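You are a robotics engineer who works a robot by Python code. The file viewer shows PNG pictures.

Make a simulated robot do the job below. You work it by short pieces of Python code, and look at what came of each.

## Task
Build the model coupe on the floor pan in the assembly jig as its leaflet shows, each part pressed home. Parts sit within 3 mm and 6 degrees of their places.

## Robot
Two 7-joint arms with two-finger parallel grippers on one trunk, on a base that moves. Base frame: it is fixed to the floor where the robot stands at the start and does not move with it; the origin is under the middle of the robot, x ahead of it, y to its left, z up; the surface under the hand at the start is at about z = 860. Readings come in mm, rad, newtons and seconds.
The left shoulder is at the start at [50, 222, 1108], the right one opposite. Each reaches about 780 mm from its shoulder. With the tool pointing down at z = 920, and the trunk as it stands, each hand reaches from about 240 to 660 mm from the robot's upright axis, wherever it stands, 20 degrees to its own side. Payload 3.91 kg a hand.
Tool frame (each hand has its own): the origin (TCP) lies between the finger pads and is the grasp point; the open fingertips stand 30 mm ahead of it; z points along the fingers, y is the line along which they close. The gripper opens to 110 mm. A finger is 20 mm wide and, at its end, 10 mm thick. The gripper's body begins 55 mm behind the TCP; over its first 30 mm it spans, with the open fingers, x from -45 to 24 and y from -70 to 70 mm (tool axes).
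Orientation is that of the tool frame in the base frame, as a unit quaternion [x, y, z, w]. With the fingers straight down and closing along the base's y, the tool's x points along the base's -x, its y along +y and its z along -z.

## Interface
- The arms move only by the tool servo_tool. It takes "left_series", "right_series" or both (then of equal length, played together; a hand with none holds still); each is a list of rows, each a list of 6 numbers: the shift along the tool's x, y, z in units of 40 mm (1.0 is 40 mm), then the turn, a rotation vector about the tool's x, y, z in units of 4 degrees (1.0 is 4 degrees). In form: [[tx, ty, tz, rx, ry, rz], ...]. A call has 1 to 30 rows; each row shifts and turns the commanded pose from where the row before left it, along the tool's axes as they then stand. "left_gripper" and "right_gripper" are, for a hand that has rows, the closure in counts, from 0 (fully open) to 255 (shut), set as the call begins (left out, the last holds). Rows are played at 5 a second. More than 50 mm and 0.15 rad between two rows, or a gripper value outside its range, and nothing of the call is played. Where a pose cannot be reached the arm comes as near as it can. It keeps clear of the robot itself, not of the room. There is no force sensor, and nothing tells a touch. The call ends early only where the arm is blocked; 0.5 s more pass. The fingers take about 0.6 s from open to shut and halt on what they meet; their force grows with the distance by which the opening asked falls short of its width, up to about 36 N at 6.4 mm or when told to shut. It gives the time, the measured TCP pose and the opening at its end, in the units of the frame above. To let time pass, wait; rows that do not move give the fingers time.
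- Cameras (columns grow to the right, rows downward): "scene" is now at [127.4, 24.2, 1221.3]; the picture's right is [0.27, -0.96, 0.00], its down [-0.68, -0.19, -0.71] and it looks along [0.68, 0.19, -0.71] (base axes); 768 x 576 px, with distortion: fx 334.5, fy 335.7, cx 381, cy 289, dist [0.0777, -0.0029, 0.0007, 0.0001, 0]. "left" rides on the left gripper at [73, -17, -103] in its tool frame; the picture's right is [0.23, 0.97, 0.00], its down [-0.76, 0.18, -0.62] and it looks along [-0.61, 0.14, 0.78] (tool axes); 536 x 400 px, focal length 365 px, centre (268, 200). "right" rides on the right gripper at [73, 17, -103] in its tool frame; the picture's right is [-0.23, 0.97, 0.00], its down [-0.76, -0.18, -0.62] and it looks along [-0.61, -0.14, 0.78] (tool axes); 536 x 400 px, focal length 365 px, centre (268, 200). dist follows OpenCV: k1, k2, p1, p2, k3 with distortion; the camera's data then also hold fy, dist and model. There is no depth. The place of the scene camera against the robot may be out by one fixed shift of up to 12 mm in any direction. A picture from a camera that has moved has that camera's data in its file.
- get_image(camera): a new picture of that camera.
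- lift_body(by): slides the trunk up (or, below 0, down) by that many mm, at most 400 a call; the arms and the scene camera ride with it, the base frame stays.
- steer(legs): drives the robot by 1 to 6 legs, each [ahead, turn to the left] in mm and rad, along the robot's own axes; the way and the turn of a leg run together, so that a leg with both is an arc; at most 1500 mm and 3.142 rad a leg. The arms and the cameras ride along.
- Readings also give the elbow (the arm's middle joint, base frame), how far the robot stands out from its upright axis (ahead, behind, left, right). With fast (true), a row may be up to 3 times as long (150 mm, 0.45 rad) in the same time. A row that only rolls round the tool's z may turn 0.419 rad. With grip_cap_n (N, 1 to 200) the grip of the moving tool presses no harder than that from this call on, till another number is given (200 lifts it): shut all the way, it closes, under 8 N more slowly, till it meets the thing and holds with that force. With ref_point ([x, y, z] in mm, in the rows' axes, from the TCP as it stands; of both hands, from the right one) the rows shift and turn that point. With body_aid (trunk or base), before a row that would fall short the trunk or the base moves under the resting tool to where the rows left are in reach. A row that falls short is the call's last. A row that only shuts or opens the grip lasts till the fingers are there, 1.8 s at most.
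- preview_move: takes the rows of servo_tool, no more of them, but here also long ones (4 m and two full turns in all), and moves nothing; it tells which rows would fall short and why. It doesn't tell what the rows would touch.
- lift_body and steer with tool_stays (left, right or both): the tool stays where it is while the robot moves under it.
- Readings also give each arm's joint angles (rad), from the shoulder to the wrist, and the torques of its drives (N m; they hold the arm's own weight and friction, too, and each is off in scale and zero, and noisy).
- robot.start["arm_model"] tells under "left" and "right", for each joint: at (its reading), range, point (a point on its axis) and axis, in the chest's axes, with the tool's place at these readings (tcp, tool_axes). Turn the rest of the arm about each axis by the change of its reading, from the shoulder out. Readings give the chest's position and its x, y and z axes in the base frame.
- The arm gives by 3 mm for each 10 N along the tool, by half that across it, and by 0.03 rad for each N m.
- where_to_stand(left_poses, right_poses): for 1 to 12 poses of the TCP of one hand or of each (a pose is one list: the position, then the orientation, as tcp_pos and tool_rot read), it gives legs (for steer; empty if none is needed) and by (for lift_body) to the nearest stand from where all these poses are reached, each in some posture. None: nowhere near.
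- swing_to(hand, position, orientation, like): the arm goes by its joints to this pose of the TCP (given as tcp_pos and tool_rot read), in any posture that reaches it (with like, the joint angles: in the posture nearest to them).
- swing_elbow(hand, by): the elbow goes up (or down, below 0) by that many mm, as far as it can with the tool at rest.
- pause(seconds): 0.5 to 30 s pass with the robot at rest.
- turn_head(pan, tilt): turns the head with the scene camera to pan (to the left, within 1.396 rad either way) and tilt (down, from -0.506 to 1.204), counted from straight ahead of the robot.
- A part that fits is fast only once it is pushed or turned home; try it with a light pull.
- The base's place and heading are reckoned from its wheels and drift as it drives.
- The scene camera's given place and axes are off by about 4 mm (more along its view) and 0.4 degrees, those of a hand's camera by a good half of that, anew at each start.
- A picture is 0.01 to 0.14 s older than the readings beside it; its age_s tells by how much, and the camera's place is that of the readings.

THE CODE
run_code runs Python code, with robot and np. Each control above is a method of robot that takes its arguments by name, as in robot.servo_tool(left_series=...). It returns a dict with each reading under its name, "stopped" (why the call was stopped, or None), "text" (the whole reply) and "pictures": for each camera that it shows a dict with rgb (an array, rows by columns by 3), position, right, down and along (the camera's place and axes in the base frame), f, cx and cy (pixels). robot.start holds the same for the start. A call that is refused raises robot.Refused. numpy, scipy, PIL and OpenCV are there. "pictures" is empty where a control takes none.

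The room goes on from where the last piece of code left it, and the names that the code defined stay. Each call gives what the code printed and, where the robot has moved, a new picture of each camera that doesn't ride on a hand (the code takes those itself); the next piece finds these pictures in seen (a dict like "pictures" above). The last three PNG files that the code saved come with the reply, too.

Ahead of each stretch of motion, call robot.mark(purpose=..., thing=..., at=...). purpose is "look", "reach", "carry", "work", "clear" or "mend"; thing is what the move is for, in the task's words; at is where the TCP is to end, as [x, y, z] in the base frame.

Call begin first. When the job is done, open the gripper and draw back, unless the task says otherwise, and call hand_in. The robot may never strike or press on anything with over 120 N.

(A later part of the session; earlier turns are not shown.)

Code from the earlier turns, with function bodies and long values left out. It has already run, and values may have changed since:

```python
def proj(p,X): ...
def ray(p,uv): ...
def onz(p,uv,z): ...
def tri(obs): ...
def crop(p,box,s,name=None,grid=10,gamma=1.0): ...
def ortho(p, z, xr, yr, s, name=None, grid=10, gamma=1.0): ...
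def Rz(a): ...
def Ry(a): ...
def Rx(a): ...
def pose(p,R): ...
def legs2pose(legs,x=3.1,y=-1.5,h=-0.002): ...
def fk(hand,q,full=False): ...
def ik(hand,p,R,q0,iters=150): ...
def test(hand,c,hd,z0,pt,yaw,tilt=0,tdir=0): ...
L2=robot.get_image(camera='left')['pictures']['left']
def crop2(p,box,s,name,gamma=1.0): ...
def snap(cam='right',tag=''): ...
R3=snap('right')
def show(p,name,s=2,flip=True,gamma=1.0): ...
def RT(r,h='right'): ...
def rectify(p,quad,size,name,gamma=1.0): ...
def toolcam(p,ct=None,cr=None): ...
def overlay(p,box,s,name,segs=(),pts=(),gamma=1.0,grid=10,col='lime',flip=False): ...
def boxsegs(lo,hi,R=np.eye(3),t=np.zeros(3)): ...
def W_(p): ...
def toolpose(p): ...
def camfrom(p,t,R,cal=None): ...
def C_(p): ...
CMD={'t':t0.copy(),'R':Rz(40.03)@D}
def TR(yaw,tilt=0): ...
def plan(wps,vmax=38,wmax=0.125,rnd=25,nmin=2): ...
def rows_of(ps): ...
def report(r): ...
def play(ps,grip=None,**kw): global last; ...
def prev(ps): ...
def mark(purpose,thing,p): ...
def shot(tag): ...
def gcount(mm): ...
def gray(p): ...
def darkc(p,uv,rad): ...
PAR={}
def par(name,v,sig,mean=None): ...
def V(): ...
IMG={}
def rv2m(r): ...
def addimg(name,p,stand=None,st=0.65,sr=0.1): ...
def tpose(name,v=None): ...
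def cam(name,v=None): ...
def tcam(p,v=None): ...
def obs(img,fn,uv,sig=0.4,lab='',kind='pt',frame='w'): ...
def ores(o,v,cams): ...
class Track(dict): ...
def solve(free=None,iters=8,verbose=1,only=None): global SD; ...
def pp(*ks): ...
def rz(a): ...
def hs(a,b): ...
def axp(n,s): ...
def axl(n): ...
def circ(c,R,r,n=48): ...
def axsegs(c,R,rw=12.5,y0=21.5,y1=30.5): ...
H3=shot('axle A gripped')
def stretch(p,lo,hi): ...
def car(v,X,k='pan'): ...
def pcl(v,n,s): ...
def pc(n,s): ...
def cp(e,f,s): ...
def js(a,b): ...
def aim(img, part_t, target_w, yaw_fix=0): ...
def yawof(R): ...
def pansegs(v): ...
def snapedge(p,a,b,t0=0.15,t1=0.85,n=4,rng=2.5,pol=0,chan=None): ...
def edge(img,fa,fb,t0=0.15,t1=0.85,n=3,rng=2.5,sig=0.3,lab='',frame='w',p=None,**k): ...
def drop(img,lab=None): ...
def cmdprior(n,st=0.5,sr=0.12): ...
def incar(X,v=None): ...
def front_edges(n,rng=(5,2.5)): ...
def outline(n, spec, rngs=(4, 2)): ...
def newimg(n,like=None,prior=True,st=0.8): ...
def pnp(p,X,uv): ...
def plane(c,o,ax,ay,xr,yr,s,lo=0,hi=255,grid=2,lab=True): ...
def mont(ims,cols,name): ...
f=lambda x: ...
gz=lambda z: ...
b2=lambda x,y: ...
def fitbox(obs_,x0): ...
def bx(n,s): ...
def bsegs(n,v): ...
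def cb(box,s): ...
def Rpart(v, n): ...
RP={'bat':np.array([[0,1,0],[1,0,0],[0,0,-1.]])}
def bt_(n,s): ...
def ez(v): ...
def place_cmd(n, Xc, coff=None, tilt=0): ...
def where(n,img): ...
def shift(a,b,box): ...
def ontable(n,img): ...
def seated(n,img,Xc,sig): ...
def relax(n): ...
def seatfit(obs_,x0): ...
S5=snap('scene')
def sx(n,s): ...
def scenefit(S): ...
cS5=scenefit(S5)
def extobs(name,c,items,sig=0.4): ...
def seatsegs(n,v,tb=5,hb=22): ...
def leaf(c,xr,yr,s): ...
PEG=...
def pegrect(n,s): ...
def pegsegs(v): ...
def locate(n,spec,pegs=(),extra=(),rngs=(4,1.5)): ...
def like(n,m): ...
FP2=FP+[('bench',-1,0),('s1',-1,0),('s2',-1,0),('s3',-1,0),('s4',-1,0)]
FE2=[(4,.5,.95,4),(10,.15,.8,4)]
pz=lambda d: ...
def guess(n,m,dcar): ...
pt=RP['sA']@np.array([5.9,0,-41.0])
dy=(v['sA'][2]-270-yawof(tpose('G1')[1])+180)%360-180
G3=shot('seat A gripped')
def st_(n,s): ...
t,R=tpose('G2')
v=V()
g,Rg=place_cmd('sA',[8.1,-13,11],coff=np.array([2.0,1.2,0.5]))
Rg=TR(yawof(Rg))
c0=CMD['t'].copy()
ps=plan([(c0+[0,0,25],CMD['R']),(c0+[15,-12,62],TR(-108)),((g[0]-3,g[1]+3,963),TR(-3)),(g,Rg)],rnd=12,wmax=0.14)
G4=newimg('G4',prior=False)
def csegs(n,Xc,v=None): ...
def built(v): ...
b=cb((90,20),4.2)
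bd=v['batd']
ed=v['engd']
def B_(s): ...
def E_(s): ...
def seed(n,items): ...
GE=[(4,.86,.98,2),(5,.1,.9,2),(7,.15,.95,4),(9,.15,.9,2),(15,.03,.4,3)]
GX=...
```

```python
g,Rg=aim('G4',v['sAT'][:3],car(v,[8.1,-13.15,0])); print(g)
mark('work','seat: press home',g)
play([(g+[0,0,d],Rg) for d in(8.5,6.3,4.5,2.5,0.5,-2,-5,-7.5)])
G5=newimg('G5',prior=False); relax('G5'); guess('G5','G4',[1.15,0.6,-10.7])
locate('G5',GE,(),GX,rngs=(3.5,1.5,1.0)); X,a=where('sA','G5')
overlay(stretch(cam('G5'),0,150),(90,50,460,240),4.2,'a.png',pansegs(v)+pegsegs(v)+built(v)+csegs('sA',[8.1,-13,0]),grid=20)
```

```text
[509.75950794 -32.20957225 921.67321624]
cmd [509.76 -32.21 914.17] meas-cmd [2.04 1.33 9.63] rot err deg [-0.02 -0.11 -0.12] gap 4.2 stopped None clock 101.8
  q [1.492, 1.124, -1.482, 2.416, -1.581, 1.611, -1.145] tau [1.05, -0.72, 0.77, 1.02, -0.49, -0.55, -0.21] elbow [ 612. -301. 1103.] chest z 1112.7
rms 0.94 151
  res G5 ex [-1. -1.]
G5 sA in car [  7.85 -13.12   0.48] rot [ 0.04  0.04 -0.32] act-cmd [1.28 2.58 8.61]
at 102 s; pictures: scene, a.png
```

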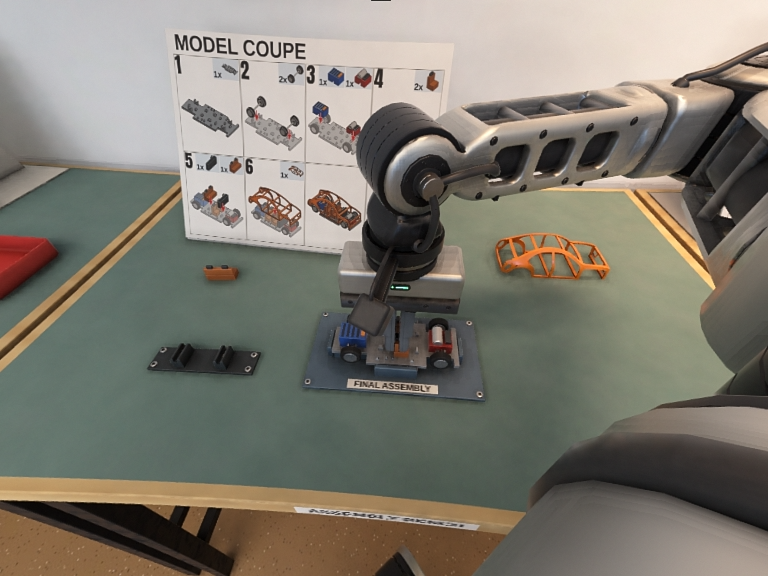

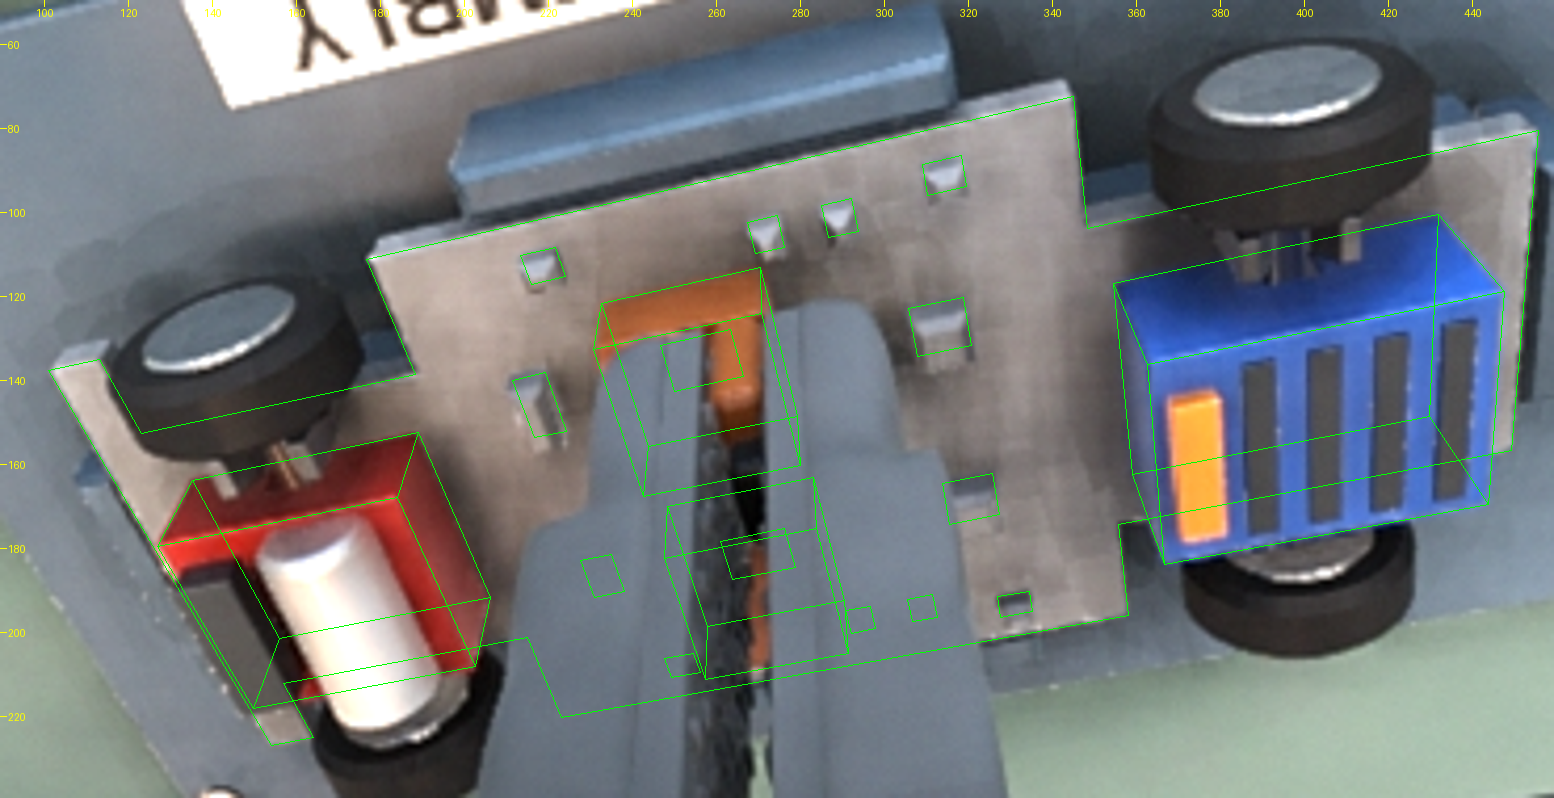

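```python
mark('work','seat: light pull',g+[0,0,1])
play([(g+[0,0,d],Rg) for d in(-4,-0.5,1.3,2.3)])
G6=shot('seat A pull')
print('stud',shift(G5,G6,(262,92,298,112)),'bat',shift(G5,G6,(362,125,440,180)),'eng',shift(G5,G6,(140,165,200,220)),'seat',shift(G5,G6,(245,120,274,150)),'label',shift(G5,G6,(150,25,260,55)))
mont([crop(R3,(190,170,245,210),14,gamma=0.8),crop(H3,(0,255,85,310),9,gamma=0.8),crop(S5,(195,252,245,288),15,gamma=0.8),crop(L2,(425,55,490,100),12,gamma=0.8)],2,'a.png')
```

```text
cmd [509.76 -32.21 923.97] meas-cmd [2.21 2.56 0.23] rot err deg [-0.09  0.13 -0.24] gap 4.2 stopped None clock 102.8
  q [1.494, 1.126, -1.477, 2.417, -1.573, 1.613, -1.145] tau [5.87, 0.43, 6.85, 1.44, -0.15, -0.06, -0.17] elbow [ 609. -301. 1103.] chest z 1112.3
stud [ 0.05 -0.15] bat [ 0.03 -0.21] eng [ 0.03 -0.07] seat [-0.04 -0.07] label [ 0.42 -0.29]
at 103 s; pictures: scene, a.png
```

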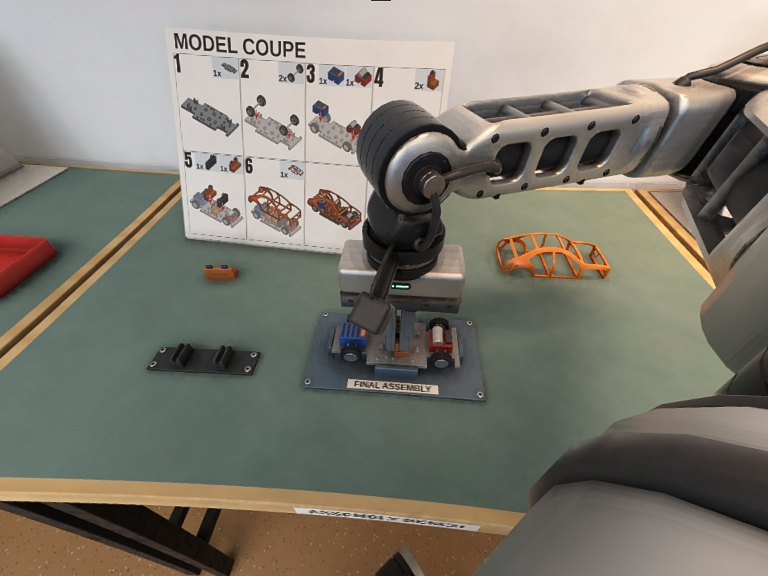

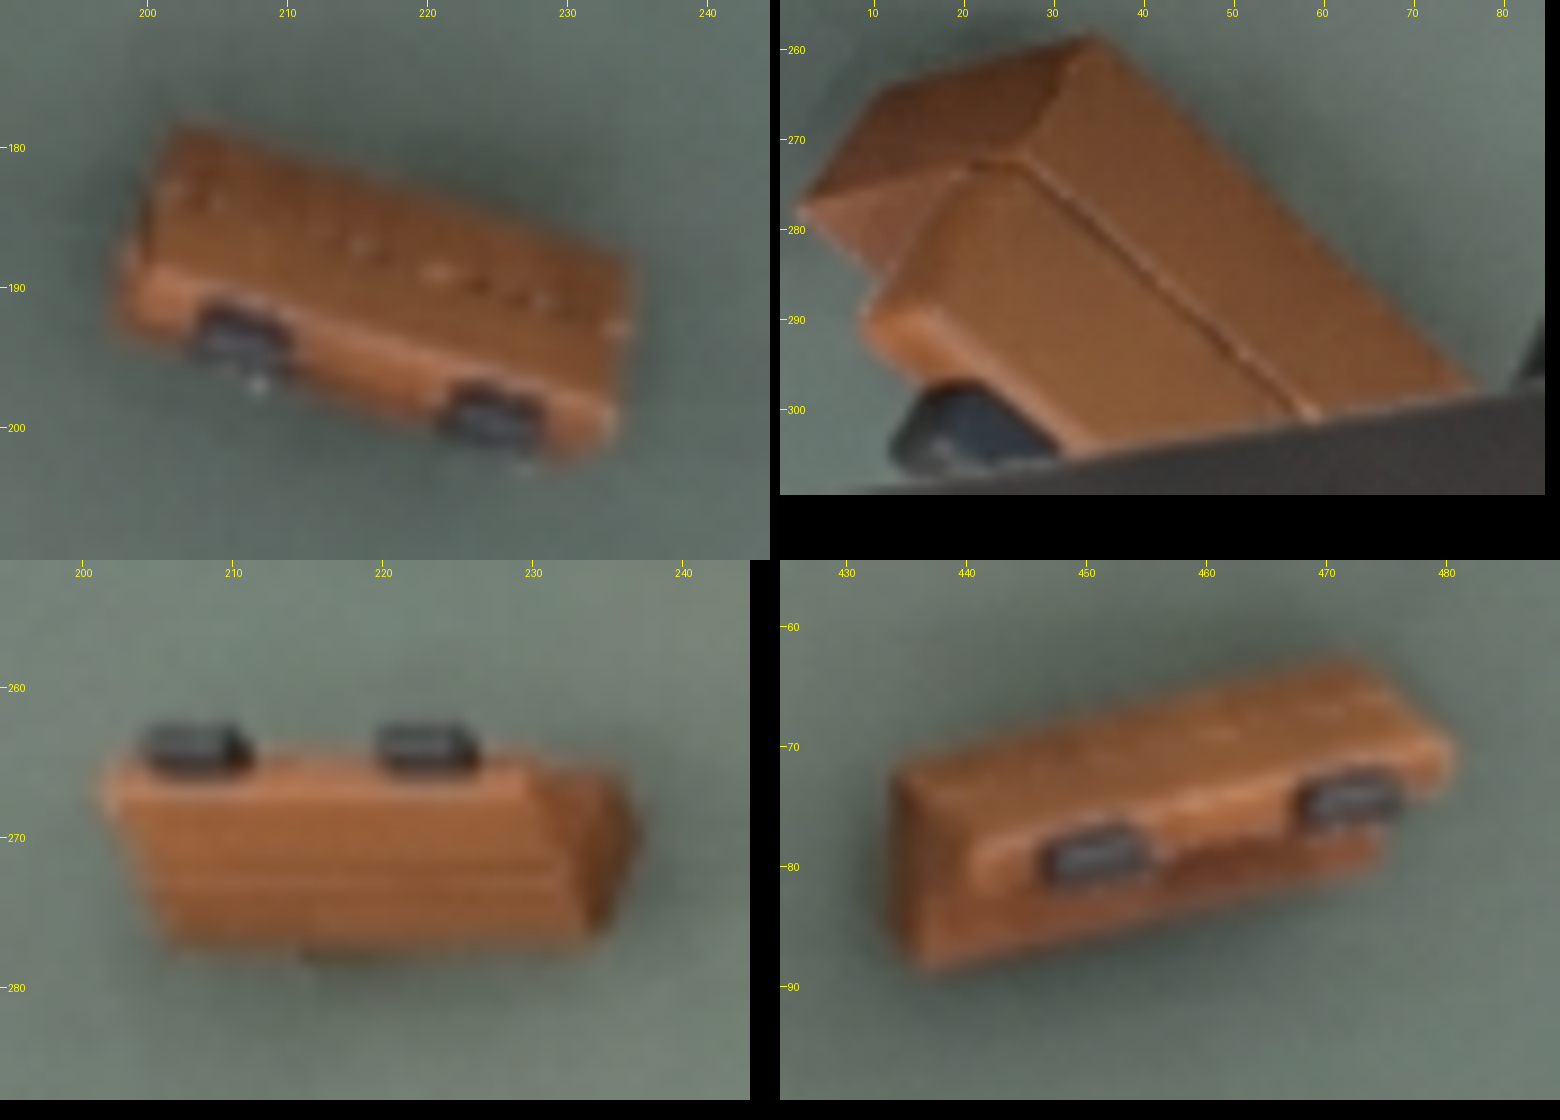

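```python
for u in proj(cam('G5'),[js(1,1)(v),js(-1,1)(v),js(1,-1)(v)]): 
    c5=darkc(G5,u,3.3); print(c5.round(1),(darkc(G6,c5,3.3)-c5).round(2))
for n in('G4','G5'): pass
par('ben',[650,252,8],20); par('bend',[16,44,10],4)
b=cb((0,255),9)
for s_,xy in [((-1,-1,0),(1097-780,30)),((1,-1,0),(882-780,90)),((1,-1,1),(795-780,208)),((-1,-1,1),(1028-780,160))]: obs('H3',bx('ben',s_),b(*xy),0.5,'ben')
obs('H3',lambda v:[bx('ben',(-1,-1,0))(v),bx('ben',(-1,1,0))(v)],b(1480-780,386),0.5,'ben','ln')
b=cb((190,170),14)
for s_,xy in [((-1,-1,0),(178,117)),((-1,1,0),(640,257)),((1,-1,1),(113,322))]: obs('R3',bx('ben',s_),b(*xy),0.5,'ben')
solve(free=['ben','bend']); pp('ben','bend')
v=V()
mont([overlay(cam('R3'),(190,170,245,210),12,None,bsegs('ben',v),gamma=0.8),overlay(cS5,(195,252,245,288),13,None,bsegs('ben',v),gamma=0.8)],2,'a.png')
```

```text
[142.3 242.8] [ 0.37 -0.25]
[478.6 183.6] [-0.29 -0.27]
[39.9 83.6] [ 0.7 -0.7]
rms 0.72 616
  res H18 e10 [-0.2 -0.2  1.3]
  res B5 e10 [-1.2 -0.  -0.  -0. ]
  res G4 ex [-1.  -0.3]
  res G5 ex [-1. -1.]
ben [648.   245.56   5.07] +- [0.23 0.33 0.55]
bend [16.79 41.38  9.78] +- [0.31 0.63 0.28]
at 103 s; pictures: a.png
```

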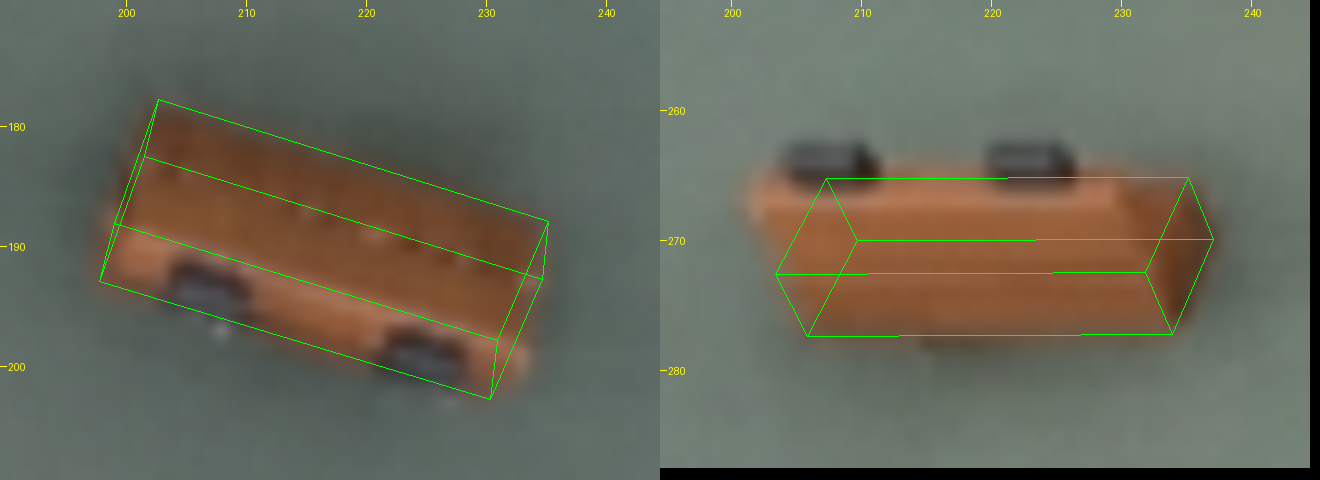

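```python
play([(g+[0,0,d],Rg) for d in(3.6,)])
G7=shot('seat A pull2')
print('stud',shift(G5,G7,(262,92,298,112)),'bat',shift(G5,G7,(362,125,440,180)),'eng',shift(G5,G7,(140,165,200,220)),'seat',shift(G5,G7,(245,120,274,150)),'label',shift(G5,G7,(150,25,260,55)))
for u in proj(cam('G5'),[js(1,1)(v),js(-1,1)(v),js(1,-1)(v)]): 
    c5=darkc(G5,u,3.3); print(c5.round(1),(darkc(G7,c5,3.3)-c5).round(2))
```

```text
cmd [509.76 -32.21 925.27] meas-cmd [2.04 0.8  1.03] rot err deg [-0.09  0.13 -0.24] gap 4.2 stopped None clock 103.3
  q [1.497, 1.126, -1.473, 2.417, -1.566, 1.616, -1.145] tau [5.86, 0.55, 7.14, 1.28, -0.18, -0.05, -0.2] elbow [ 612. -301. 1102.] chest z 1112.5
stud [ 0.1  -0.11] bat [ 0.03 -0.23] eng [ 0.07 -0.02] seat [-0.08 -0.06] label [ 1.06 -1.53]
[142.3 242.8] [ 1.27 -2.43]
[478.6 183.6] [-1.95 -2.37]
[39.9 83.6] [ 3.43 -1.72]
at 103 s; pictures: scene
```

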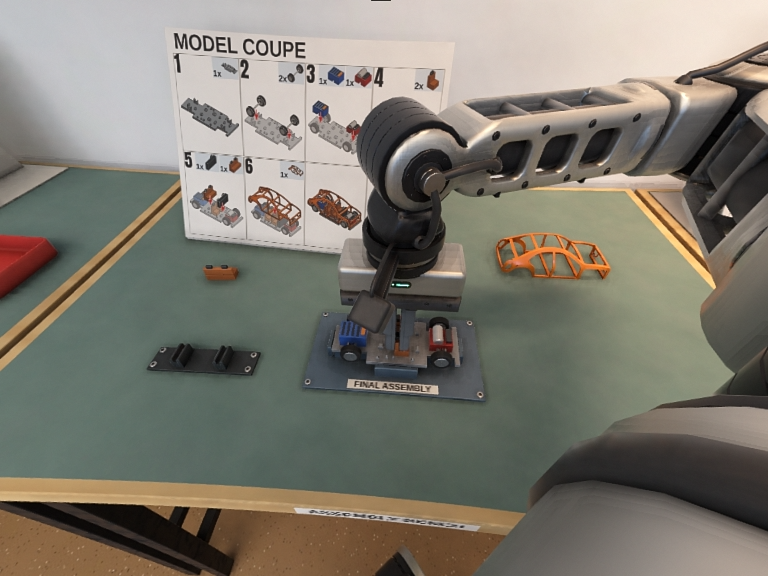

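```python
mark('clear','seat',g+[0,0,30])
play([(g+[0,0,d],Rg) for d in(1.5,0.2)])
play([(CMD['t'],Rg)],grip=gcount(14))
G8=shot('seat A let go')
drop('G4'); drop('G5')
v=V(); yb=v['ben'][2]
gs=np.r_[v['ben'][:2],v['zt']]+[0,0,34.5]-np.array([1.5,0.8,0.3])-rz(yb)@[1.0,0,0]
gh=gs+[0,0,45]
c0=CMD['t'].copy()
ps=plan([(c0+[0,0,36],Rg),(gh+[-15,-35,16],TR(yb)),(gh,TR(yb))],rnd=14)
prev(ps)
mark('reach','rear bench',gs)
play(ps[:2]); play(ps[2:],grip=gcount(60))
N1=newimg('N1')
show(N1,'r.png',2.4,gamma=0.8)
overlay(cam('N1'),(210,55,330,140),11,'a.png',bsegs('ben',v),gamma=0.8)
```

```text
cmd [509.76 -32.21 921.87] meas-cmd [2.13 1.3  3.23] rot err deg [-0.09  0.13 -0.24] gap 4.2 stopped None clock 104.0
  q [1.491, 1.126, -1.477, 2.417, -1.576, 1.611, -1.145] tau [4.42, -0.33, 5.79, 1.48, -0.3, -0.14, -0.18] elbow [ 612. -303. 1107.] chest z 1112.6
cmd [509.76 -32.21 921.87] meas-cmd [0.91 0.93 1.53] rot err deg [-0.09  0.13 -0.24] gap 13.3 stopped None clock 104.6
  q [1.489, 1.126, -1.478, 2.417, -1.58, 1.611, -1.145] tau [5.19, 0.13, 6.32, 1.56, -0.24, -0.14, -0.15] elbow [ 610. -301. 1103.] chest z 1112.5
11 rows: every row is in reach
cmd [514.3  -23.12 957.38] meas-cmd [1.84 1.72 2.12] rot err deg [-0.23  0.04 -0.07] gap 13.3 stopped None clock 105.5
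  q [1.564, 1.084, -1.408, 2.372, -1.459, 1.682, -1.143] tau [6.21, -0.02, 7.34, 1.56, -0.11, -0.04, -0.14] elbow [ 616. -290. 1114.] chest z 1112.5
cmd [645.5  244.67 938.93] meas-cmd [3.24 2.68 2.57] rot err deg [-0.08  0.24 -0.07] gap 60.2 stopped None clock 107.8
  q [1.562, 0.19, -1.482, 0.897, -1.628, 1.634, -1.82] tau [11.79, -0.11, 6.06, 2.27, -0.22, -0.17, -0.23] elbow [ 582.  -32. 1114.] chest z 1115.3
at 108 s; pictures: scene, r.png, a.png
```

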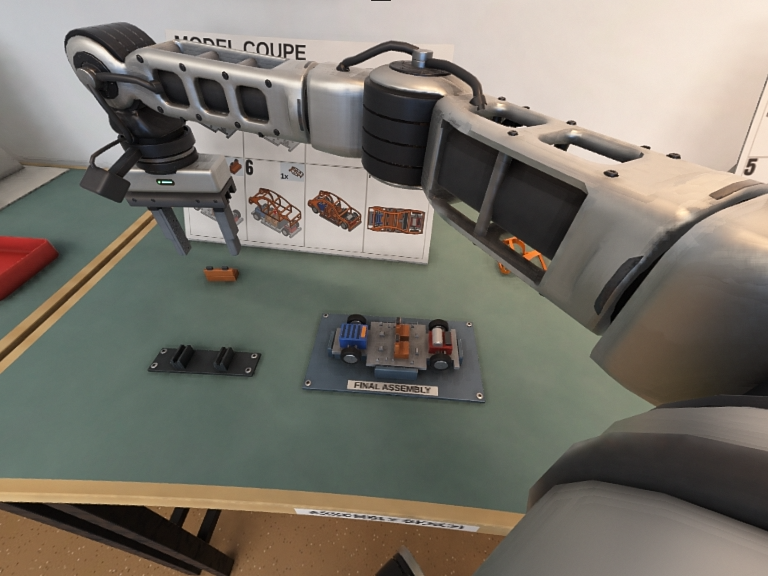

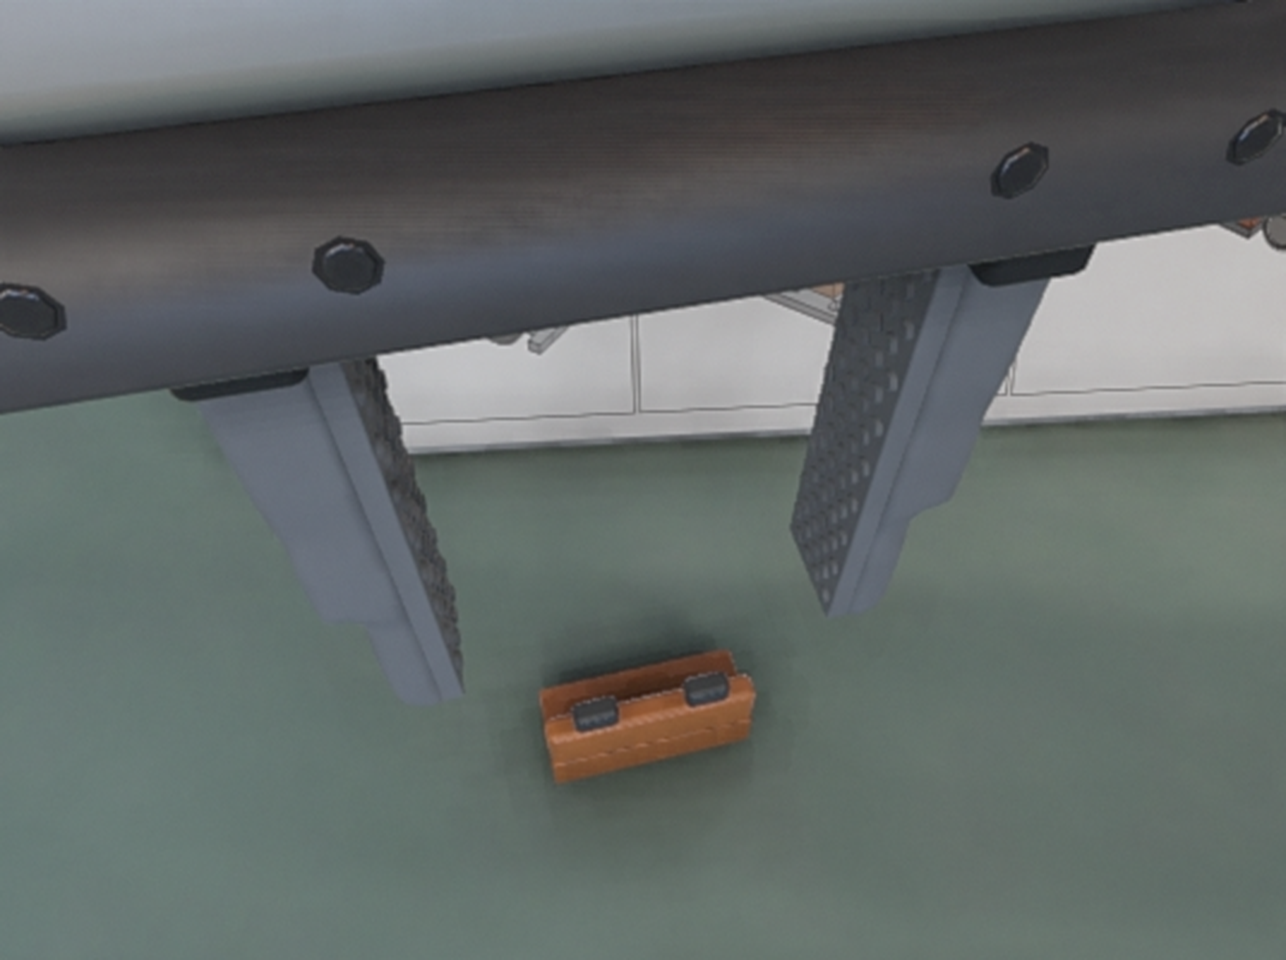

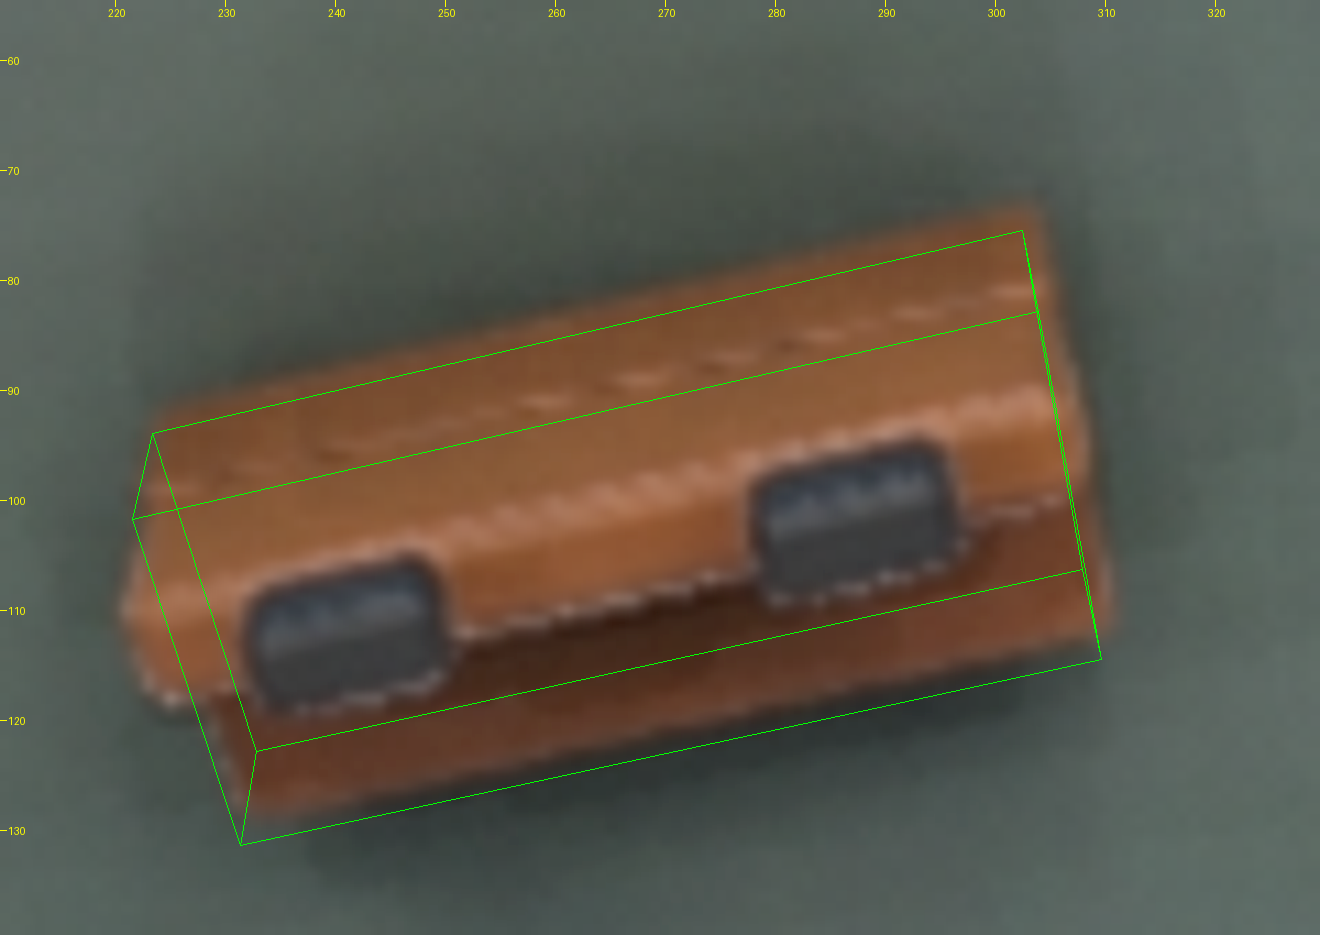

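```python
import inspect
print(FE2);print(FP2);print(PEG);print(GE,GX)
print(list(IMG.keys()))
pp('pan','coff','dt','dr')
print([k for k in PAR if not k.startswith('i_')])
v=V()
overlay(cam('N1'),(210,55,330,150),11,'a.png',bsegs('ben',v))
show(N1,'b.png')
```

```text
[(4, 0.5, 0.95, 4), (10, 0.15, 0.8, 4)]
[('bench', 1, 1), ('bench', -1, 1), ('seat', -1, 1), ('s1', 1, 1), ('s2', 1, 1), ('s3', 1, 1), ('s1', -1, 1), ('s2', -1, 1), ('s3', -1, 1), ('s4', -1, 1), ('bench', -1, 0), ('s1', -1, 0), ('s2', -1, 0), ('s3', -1, 0), ('s4', -1, 0)]
{'bench': (-19.9, -14.2, 8.2, 13.9), 'seat': (4.3, 11.9, 10.15, 15.85), 'dash': (24.7, 28.4, 8.6, 15.0), 's1': (-21.9, -18.1, 25.6, 28.8), 's2': (-10.7, -7.7, 23.5, 27), 's3': (-3.2, -0.2, 23.5, 27), 's4': (19.2, 22.9, 25.6, 28.8)}
[(4, 0.86, 0.98, 2), (5, 0.1, 0.9, 2), (7, 0.15, 0.95, 4), (9, 0.15, 0.9, 2), (15, 0.03, 0.4, 3)] [(array([-35.04419061,  11.89514153,  16.93058567]), array([-67.05580939,  11.89514153,  16.93058567]), 0.05, 0.2, 1), (array([-35.04419061, -11.89514153,   0.        ]), array([-35.04419061,  11.89514153,   0.        ]), 0.2, 0.7, 2), (array([ 40.48913072, -11.74295016,   0.        ]), array([40.48913072, 11.74295016,  0.        ]), 0.2, 0.8, 2), (array([ 40.48913072, -11.74295016,   0.        ]), array([ 67.41086928, -11.74295016,   0.        ]), 0.05, 0.3, 1), (array([-35.04419061, -11.89514153,   0.        ]), array([-67.05580939, -11.89514153,   0.        ]), 0.05, 0.25, 1), (array([-35.04419061, -11.89514153,   0.        ]), array([-67.05580939, -11.89514153,   0.        ]), 0.8, 0.95, 1)]
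['R3', 'H1', 'H2', 'H3', 'R0', 'H4', 'H5', 'H6', 'H7', 'H8', 'H9', 'H10', 'H11', 'H12', 'H13', 'H14', 'H16', 'H17', 'H18', 'H19', 'H20', 'H21', 'B1', 'B2', 'B4', 'B5', 'B6', 'B7', 'E1', 'E2', 'E4', 'E5', 'F1', 'F2', 'F4', 'F5', 'F6', 'G1', 'G2', 'G4', 'G5', 'N1']
pan [525.   -27.43 881.08 -90.15] +- [0. 0. 0. 0.]
coff [ 1.76  0.83 -0.06  0.    0.    0.  ] +- [0. 0. 0. 0. 0. 0.]
dt [ 3.01 -0.12  1.21] +- [0. 0. 0.]
dr [ 0.17 -0.08 -0.05] +- [0. 0. 0.]
['dt', 'dr', 'tip', 'hold', 'axA', 'axB', 'col', 's_0', 'pan', 'pg', 'clip', 'jig', 'js', 'coff', 'zt', 'bat', 'batd', 'batT', 'eng', 'engd', 'engT', 'sB', 'sBd', 'sA', 'o_S2A', 'o_S5A', 'sBT', 'sAT', 'ben', 'bend']
at 108 s; pictures: a.png, b.png
```

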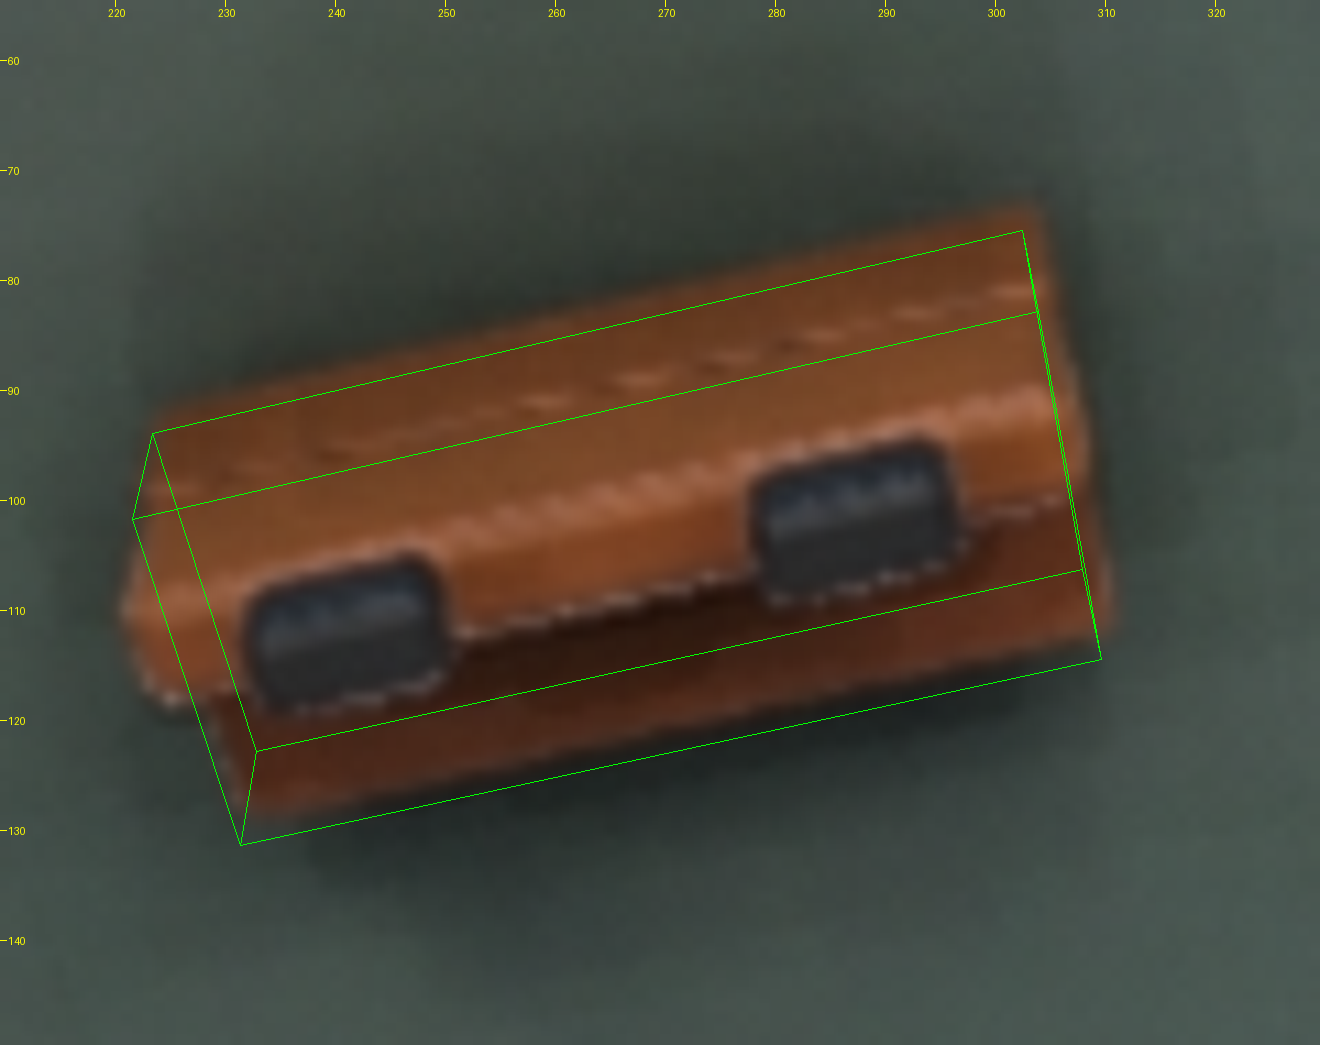

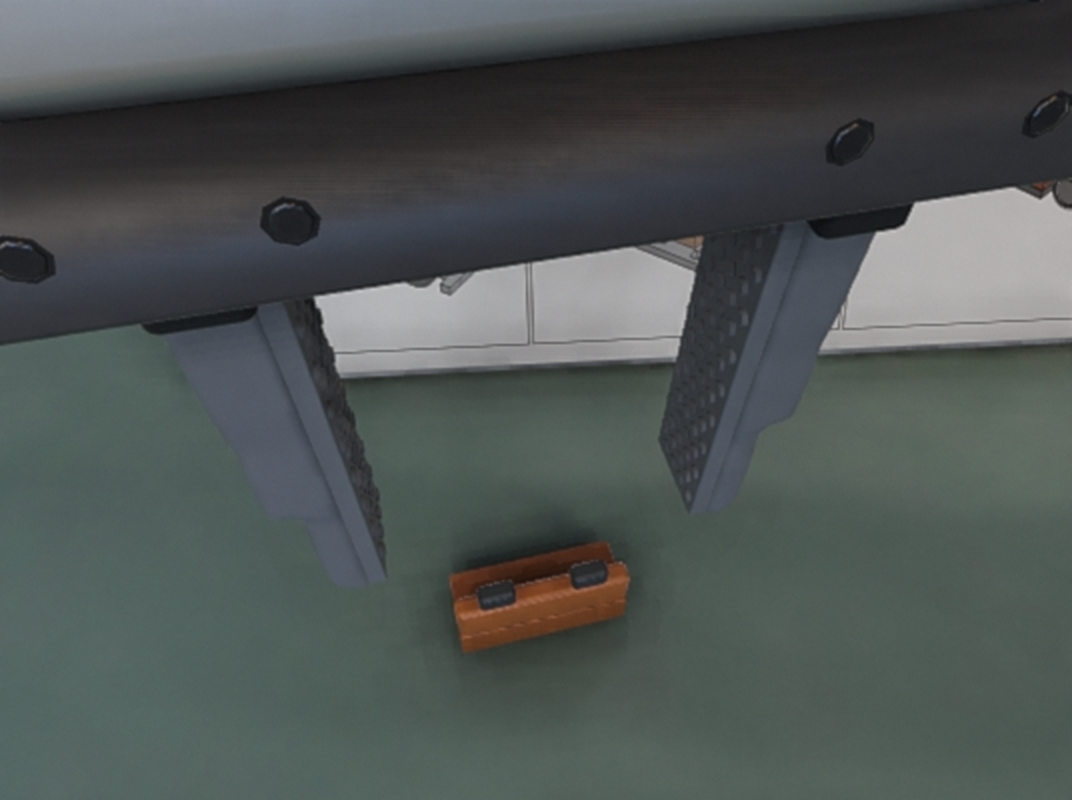

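```python
b=cb((210,55),11)
for s_,uv in [((-1,-1,0),(150,411)),((-1,1,0),(1040,198)),((-1,-1,1),(136,497)),((-1,1,1),(1054,284)),((1,-1,1),(247,824)),((1,1,1),(1120,632))]:
    obs('N1',bx('ben',s_),b(*uv),0.5,'c'+str(s_))
PAR['ben'][1][:]=PAR['ben'][0]; PAR['bend'][1][:]=[16.8,41.4,9.8]; PAR['bend'][2][:]=[1.5,2,1]
solve(free=['ben','bend','i_N1'],only=['N1'],verbose=2)
pp('ben','bend','i_N1')
v=V()
overlay(cam('N1'),(210,55,330,150),11,'a.png',bsegs('ben',v))
t,R=tpose('N1'); print(t-CMD['t'],yawof(R))
```

```text
rms 0.85 148
  res N1 c(-1, -1, 0) [ 0.5 -0. ]
  res N1 c(-1, 1, 0) [-0.2  0.2]
  res N1 c(-1, -1, 1) [-0.2  0. ]
  res N1 c(-1, 1, 1) [ 0.2 -0.3]
  res N1 c(1, -1, 1) [-0.2  0.1]
  res N1 c(1, 1, 1) [-0.1 -0. ]
ben [647.43 245.04   5.43] +- [0.52 0.46 0.29]
bend [16.82 41.99  9.93] +- [0.27 0.24 0.52]
i_N1 [ 0.37 -1.16  0.39  0.02 -0.06  0.13] +- [0.42 0.43 0.42 0.08 0.08 0.08]
[ 1.61990863  1.31156378 -0.22220094] 4.940758336587963
at 108 s; pictures: a.png
```

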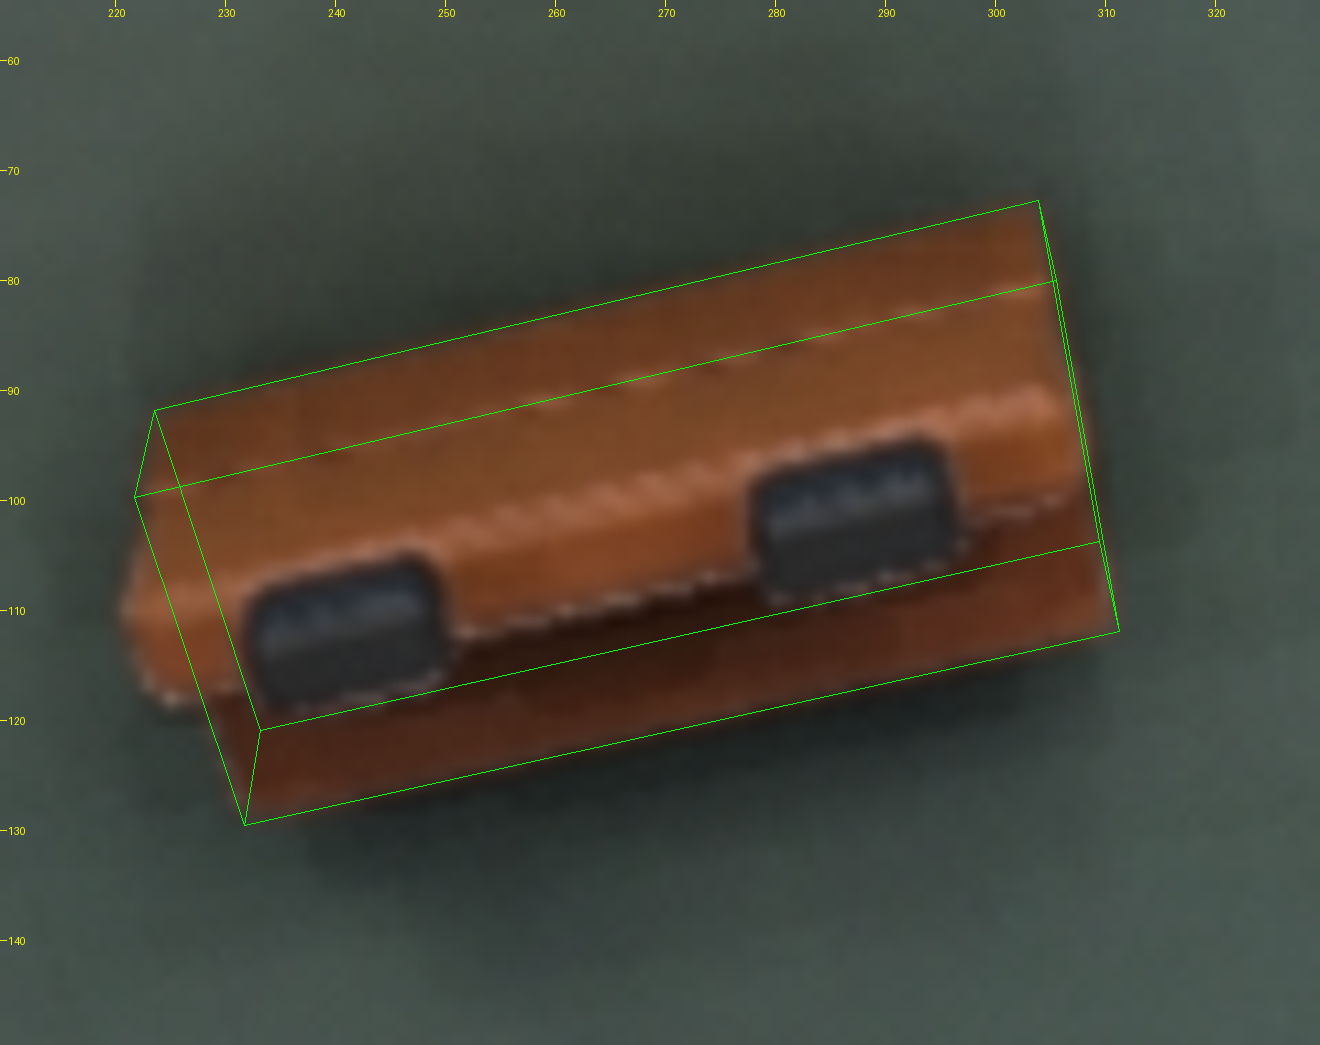

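```python
v=V()
t,R=tpose('N1')
tg,Rg=aim('N1',[0,0,35.3],[v['ben'][0],v['ben'][1],v['zt'][0]],v['ben'][2]-yawof(R))
print(tg,yawof(Rg))
mark('reach','rear bench',tg)
play(plan([(tg,Rg)],vmax=22),grip=gcount(56))
N2=newimg('N2',like='N1')
v=V()
overlay(cam('N2'),(190,110,350,230),8,'a.png',bsegs('ben',v))
```

```text
[645.86619012 243.73927136 895.24852797] 5.561601213537265
cmd [645.87 243.74 895.25] meas-cmd [2.31 2.44 1.35] rot err deg [ 0.02  0.11 -0.09] gap 56.2 stopped None clock 109.0
  q [1.501, 0.192, -1.506, 0.899, -1.655, 1.569, -1.833] tau [11.76, -0.12, 6.35, 1.99, -0.3, -0.19, -0.15] elbow [ 579.  -35. 1088.] chest z 1107.7
at 109 s; pictures: scene, a.png
```

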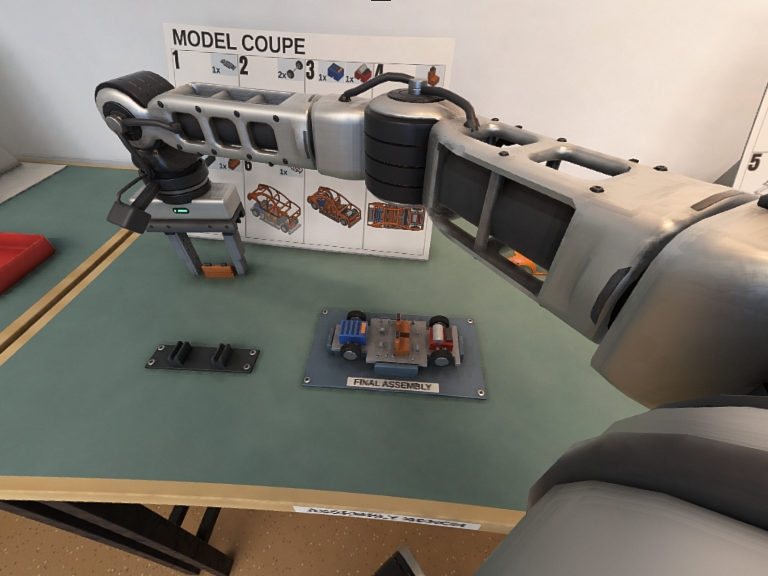

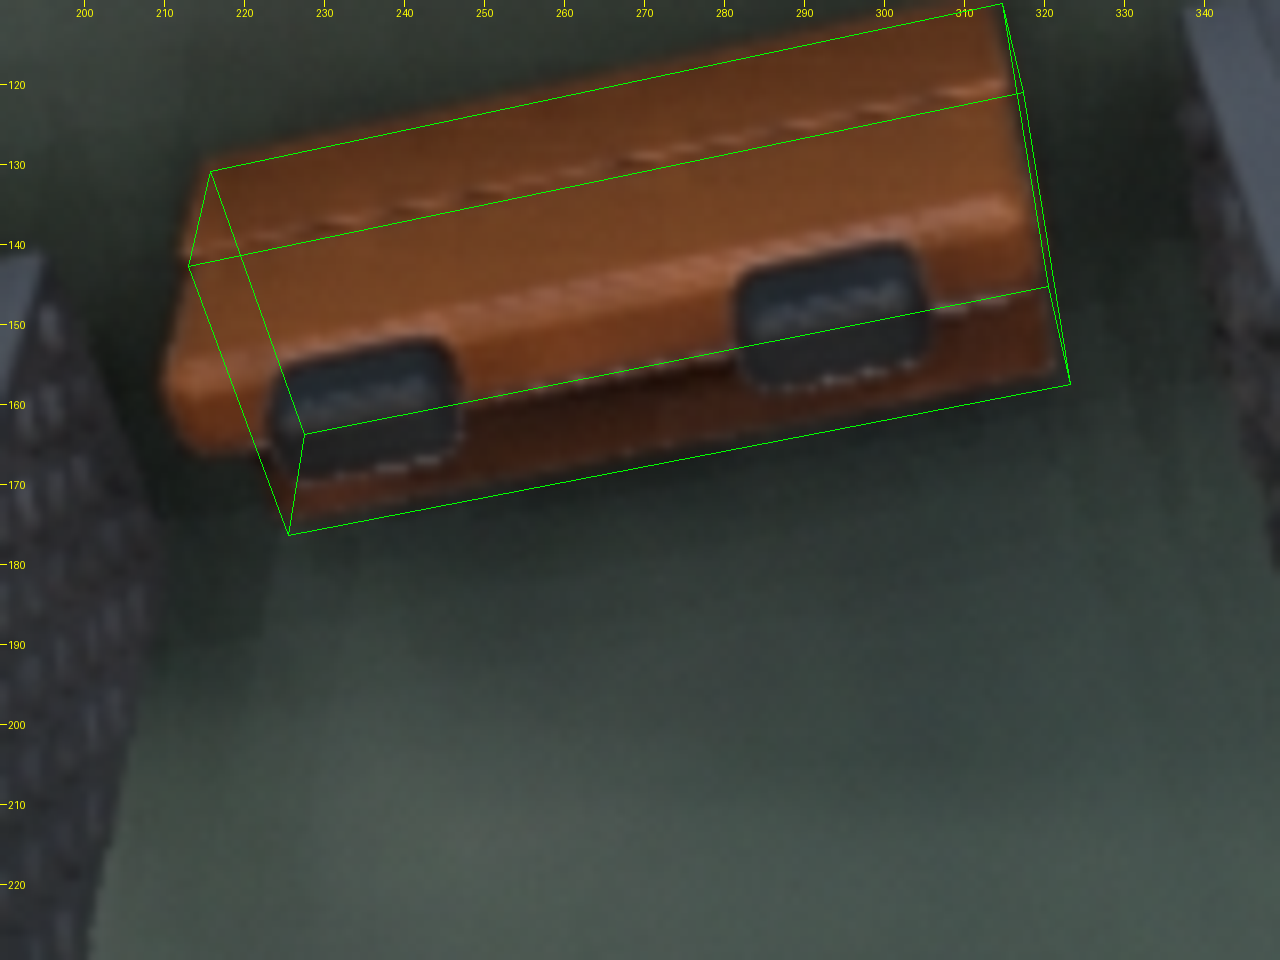

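```python
play([(CMD['t'].copy(),CMD['R'])],grip=255)
N3=shot('N3')
print(N3['gap'])
crop(N2,(195,100,335,190),9,'a.png',gamma=0.8)
crop(N3,(195,100,335,190),9,'b.png',gamma=0.8)
```

```text
cmd [645.87 243.74 895.25] meas-cmd [2.45 2.28 1.75] rot err deg [ 0.02  0.11 -0.09] gap 41.2 stopped None clock 109.9
  q [1.503, 0.194, -1.504, 0.901, -1.655, 1.569, -1.831] tau [11.59, -0.24, 6.6, 1.68, -0.18, -0.1, -0.24] elbow [ 579.  -35. 1088.] chest z 1107.7
41.2
at 110 s; pictures: scene, a.png, b.png
```

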